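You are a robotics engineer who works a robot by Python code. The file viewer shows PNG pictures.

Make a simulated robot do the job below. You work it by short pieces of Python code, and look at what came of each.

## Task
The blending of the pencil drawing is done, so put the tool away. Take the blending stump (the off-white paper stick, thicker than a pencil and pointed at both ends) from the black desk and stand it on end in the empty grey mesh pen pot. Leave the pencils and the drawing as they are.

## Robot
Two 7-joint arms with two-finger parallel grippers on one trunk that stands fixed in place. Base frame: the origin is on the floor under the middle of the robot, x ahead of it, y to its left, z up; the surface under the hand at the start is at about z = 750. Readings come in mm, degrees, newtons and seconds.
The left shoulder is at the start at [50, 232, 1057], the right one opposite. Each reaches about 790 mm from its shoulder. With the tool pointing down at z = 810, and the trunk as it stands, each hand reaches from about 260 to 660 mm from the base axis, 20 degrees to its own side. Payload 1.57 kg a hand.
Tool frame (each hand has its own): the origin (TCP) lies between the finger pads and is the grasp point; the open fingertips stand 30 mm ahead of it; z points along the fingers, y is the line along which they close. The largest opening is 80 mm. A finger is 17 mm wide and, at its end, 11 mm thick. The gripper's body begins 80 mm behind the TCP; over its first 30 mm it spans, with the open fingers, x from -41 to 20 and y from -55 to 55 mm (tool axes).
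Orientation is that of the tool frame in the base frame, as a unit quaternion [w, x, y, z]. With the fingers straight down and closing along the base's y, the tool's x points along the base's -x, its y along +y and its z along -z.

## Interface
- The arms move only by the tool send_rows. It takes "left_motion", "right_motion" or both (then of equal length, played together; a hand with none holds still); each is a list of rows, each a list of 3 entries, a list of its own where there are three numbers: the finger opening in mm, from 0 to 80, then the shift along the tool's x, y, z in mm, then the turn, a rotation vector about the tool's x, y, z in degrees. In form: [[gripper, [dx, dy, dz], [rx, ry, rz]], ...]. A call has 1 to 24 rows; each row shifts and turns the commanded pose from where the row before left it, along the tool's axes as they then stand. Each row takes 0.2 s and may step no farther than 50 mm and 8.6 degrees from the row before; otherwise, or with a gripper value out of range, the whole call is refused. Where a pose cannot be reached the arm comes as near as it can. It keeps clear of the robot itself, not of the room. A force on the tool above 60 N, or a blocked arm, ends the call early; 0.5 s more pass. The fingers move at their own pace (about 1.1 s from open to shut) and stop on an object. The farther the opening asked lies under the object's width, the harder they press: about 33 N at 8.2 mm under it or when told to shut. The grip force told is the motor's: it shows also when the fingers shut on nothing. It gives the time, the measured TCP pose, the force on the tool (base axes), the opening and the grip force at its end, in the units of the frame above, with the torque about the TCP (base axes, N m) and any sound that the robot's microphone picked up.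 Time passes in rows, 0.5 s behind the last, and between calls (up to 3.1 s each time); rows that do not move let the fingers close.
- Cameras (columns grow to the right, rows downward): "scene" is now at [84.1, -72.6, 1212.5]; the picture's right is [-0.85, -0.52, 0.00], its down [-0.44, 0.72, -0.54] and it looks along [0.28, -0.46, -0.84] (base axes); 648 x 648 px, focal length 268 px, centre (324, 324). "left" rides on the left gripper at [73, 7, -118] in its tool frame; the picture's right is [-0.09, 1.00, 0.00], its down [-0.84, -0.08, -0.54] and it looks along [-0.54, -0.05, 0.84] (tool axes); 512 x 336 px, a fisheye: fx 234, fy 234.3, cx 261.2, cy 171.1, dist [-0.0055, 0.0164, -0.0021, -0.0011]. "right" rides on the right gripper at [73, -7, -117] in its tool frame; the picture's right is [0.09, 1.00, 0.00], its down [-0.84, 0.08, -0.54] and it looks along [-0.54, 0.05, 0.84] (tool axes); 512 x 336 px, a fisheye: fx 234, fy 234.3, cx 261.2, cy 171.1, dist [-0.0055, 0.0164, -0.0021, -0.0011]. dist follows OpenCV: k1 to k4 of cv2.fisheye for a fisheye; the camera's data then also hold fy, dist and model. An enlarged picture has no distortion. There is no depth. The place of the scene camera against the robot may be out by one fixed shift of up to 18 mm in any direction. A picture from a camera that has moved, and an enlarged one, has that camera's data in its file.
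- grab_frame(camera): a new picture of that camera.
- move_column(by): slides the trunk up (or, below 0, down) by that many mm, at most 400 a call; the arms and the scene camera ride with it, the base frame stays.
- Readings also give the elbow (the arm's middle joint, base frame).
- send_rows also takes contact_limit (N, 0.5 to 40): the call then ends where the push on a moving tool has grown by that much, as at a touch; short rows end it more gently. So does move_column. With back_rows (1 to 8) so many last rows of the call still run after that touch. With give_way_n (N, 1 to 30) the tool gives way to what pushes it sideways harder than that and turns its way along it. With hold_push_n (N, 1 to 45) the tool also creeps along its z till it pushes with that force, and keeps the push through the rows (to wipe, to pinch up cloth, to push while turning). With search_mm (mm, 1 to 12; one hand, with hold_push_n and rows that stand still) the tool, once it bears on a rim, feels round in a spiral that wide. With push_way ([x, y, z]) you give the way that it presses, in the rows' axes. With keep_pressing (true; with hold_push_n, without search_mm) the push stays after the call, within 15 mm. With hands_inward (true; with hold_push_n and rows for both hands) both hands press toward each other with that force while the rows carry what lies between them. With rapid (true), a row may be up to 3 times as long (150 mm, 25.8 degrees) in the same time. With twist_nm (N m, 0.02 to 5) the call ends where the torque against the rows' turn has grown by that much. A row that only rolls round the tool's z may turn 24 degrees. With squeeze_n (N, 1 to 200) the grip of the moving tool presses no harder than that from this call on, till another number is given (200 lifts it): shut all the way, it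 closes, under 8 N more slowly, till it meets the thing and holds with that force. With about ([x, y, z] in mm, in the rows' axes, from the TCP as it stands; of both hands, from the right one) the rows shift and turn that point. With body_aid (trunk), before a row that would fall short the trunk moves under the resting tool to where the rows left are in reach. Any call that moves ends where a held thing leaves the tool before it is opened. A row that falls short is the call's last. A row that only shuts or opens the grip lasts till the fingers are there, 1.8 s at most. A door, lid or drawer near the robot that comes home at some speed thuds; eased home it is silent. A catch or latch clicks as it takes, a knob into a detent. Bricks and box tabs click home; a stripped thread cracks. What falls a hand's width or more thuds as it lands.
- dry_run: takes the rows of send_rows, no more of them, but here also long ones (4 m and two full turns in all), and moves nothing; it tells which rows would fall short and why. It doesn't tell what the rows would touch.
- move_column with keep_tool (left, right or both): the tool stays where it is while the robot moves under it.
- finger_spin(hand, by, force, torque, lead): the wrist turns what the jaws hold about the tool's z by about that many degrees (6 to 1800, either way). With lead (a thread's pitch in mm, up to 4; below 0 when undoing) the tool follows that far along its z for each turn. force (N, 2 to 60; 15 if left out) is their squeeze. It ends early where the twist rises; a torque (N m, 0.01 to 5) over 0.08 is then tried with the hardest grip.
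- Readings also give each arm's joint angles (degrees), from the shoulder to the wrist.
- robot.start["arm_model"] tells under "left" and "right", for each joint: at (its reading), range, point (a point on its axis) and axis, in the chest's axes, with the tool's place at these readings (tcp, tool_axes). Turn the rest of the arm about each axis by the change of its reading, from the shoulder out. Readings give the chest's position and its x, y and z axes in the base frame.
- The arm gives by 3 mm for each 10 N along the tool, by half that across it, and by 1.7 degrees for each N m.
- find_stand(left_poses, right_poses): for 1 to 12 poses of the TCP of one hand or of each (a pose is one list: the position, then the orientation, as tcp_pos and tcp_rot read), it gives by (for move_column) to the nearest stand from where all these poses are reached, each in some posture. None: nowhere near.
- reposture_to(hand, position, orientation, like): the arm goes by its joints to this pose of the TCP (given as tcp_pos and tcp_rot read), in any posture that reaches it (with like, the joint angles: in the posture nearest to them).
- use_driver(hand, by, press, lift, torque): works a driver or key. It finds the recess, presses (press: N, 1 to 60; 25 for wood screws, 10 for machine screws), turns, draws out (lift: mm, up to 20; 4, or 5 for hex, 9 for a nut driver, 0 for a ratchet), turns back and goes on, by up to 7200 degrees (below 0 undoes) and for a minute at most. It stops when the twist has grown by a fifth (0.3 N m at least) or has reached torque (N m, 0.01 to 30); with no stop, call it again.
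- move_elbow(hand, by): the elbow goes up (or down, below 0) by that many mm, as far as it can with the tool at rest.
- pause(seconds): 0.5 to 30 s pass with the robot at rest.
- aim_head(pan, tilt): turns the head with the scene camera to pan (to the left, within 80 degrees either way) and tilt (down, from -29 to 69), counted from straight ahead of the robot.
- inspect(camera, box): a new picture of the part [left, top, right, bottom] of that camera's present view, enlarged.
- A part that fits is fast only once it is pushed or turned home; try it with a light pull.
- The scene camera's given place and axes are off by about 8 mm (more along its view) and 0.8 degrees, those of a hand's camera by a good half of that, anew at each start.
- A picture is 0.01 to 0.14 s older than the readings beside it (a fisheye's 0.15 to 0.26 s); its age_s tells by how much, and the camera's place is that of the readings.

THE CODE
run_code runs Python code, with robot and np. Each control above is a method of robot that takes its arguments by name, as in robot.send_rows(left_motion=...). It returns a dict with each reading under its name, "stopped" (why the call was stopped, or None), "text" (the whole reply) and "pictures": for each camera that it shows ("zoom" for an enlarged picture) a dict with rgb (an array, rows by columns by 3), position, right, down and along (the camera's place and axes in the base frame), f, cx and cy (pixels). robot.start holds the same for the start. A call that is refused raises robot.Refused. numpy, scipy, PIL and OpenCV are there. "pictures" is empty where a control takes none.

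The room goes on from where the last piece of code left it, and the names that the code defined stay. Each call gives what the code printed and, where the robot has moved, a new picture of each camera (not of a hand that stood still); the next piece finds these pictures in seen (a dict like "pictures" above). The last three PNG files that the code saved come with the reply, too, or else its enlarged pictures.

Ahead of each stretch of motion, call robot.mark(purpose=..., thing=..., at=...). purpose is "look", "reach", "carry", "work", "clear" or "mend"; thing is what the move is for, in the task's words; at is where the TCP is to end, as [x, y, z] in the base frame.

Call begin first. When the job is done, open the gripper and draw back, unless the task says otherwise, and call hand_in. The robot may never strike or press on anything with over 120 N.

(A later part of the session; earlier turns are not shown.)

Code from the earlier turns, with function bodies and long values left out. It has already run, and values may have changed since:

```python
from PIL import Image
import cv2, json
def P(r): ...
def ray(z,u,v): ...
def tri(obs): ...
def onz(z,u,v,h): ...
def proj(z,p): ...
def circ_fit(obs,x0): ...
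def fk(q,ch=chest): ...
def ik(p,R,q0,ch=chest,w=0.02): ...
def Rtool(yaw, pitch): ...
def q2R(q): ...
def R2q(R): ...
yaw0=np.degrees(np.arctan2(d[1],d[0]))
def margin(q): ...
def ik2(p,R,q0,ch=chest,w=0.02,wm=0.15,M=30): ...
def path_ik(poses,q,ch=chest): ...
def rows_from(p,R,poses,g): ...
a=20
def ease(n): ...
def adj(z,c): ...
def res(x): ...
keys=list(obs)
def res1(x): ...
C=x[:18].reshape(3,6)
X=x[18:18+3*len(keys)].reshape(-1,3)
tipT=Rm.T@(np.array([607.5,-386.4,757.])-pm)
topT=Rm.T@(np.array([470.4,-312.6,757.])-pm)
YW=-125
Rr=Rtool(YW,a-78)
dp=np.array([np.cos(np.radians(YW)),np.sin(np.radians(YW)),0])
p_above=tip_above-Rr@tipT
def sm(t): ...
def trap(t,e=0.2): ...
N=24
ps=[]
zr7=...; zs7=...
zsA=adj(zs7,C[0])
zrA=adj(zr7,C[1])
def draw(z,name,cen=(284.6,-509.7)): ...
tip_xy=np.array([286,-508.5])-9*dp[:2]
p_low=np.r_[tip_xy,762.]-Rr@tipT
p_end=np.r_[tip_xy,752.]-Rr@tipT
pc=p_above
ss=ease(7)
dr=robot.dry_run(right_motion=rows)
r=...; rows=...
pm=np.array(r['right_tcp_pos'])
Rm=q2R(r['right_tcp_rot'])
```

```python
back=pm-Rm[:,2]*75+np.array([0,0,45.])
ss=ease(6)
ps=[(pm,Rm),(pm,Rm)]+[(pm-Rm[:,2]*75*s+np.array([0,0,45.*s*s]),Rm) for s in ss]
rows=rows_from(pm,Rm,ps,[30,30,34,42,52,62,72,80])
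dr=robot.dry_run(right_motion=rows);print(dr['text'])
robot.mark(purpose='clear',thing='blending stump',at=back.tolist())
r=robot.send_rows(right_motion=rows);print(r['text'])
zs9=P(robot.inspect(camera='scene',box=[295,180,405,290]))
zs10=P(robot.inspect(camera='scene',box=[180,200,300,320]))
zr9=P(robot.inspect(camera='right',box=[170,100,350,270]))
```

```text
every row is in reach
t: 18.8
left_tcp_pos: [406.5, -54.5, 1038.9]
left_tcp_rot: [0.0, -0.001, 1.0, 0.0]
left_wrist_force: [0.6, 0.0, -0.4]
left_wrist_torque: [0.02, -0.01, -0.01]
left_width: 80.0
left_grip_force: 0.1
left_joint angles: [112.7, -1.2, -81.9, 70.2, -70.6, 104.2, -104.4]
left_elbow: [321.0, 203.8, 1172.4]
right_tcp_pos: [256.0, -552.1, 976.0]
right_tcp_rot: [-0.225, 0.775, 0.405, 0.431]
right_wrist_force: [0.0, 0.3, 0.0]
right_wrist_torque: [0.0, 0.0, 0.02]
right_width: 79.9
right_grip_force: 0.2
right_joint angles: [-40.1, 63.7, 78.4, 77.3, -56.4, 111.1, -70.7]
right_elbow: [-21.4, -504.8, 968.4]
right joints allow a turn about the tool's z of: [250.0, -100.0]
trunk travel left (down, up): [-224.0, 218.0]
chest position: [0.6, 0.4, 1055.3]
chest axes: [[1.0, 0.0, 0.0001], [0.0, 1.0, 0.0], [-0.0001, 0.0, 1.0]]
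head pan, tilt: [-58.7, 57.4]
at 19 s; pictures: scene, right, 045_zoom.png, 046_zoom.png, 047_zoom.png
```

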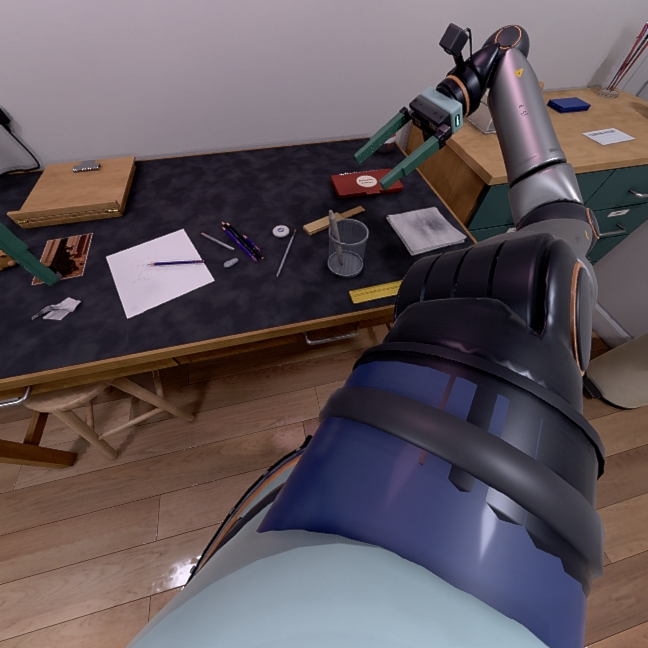

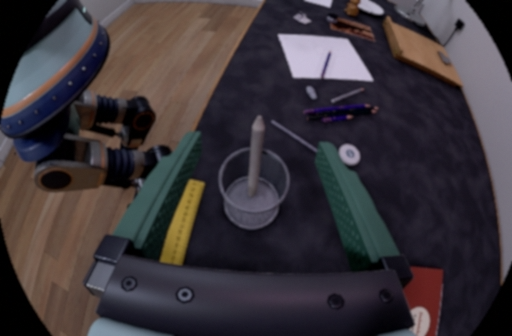

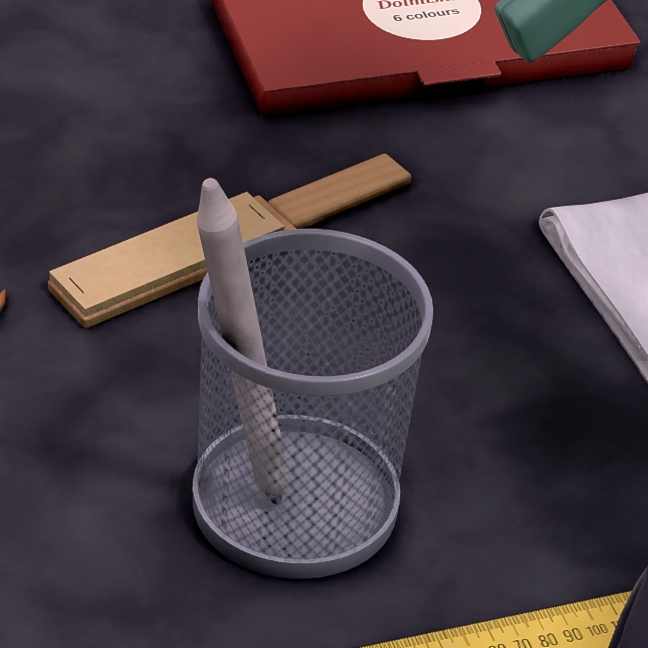

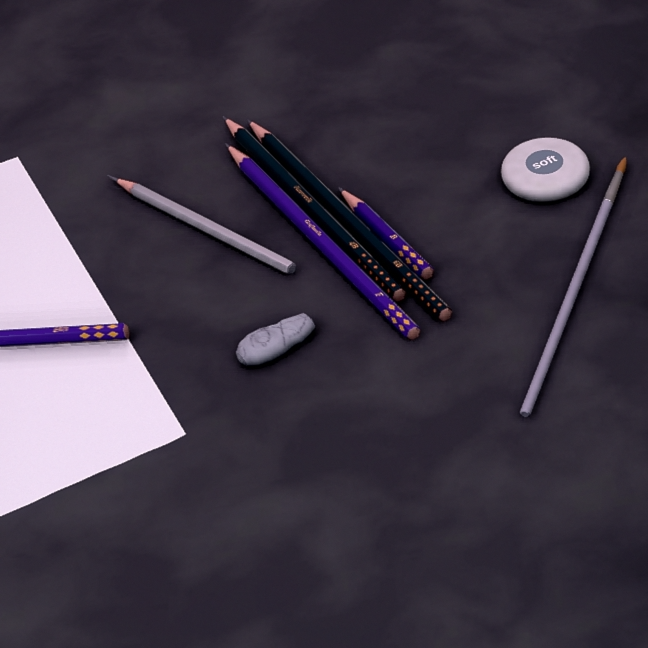

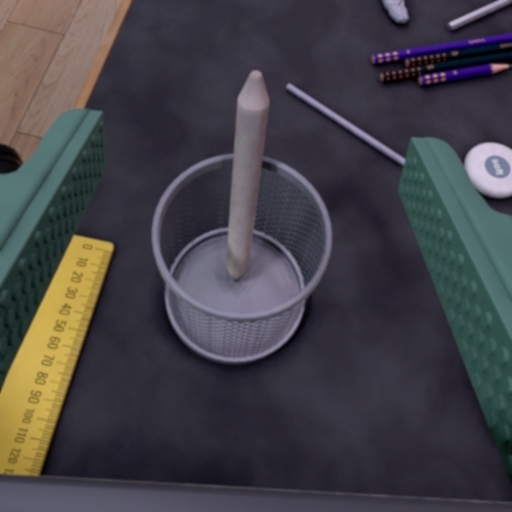

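```python
r=robot.pause(seconds=2)
z11=P(robot.inspect(camera='scene',box=[295,180,405,290]))
print(r['stopped'],np.abs(z11['rgb'].astype(int)-zs9['rgb']).mean())
```

```text
None 0.9603965033277447
at 21 s; pictures: scene, 050_zoom.png
```

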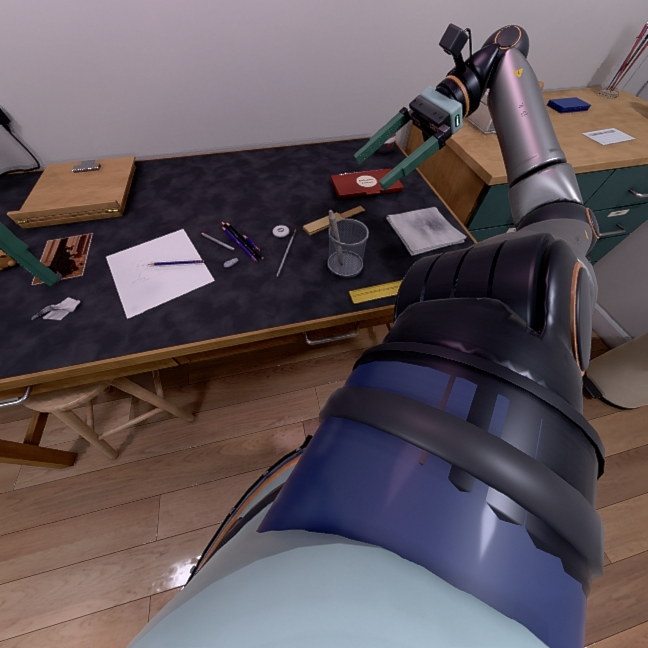

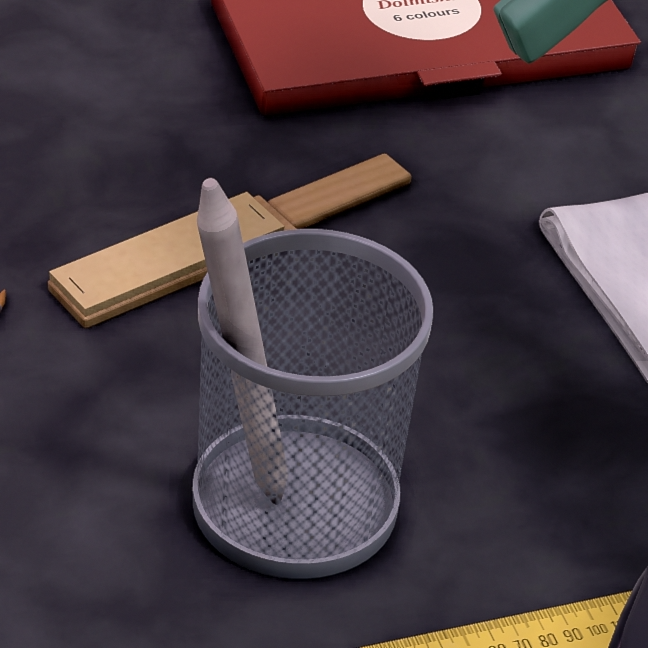

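Request:
hand_in()

```text
Handed in.
```

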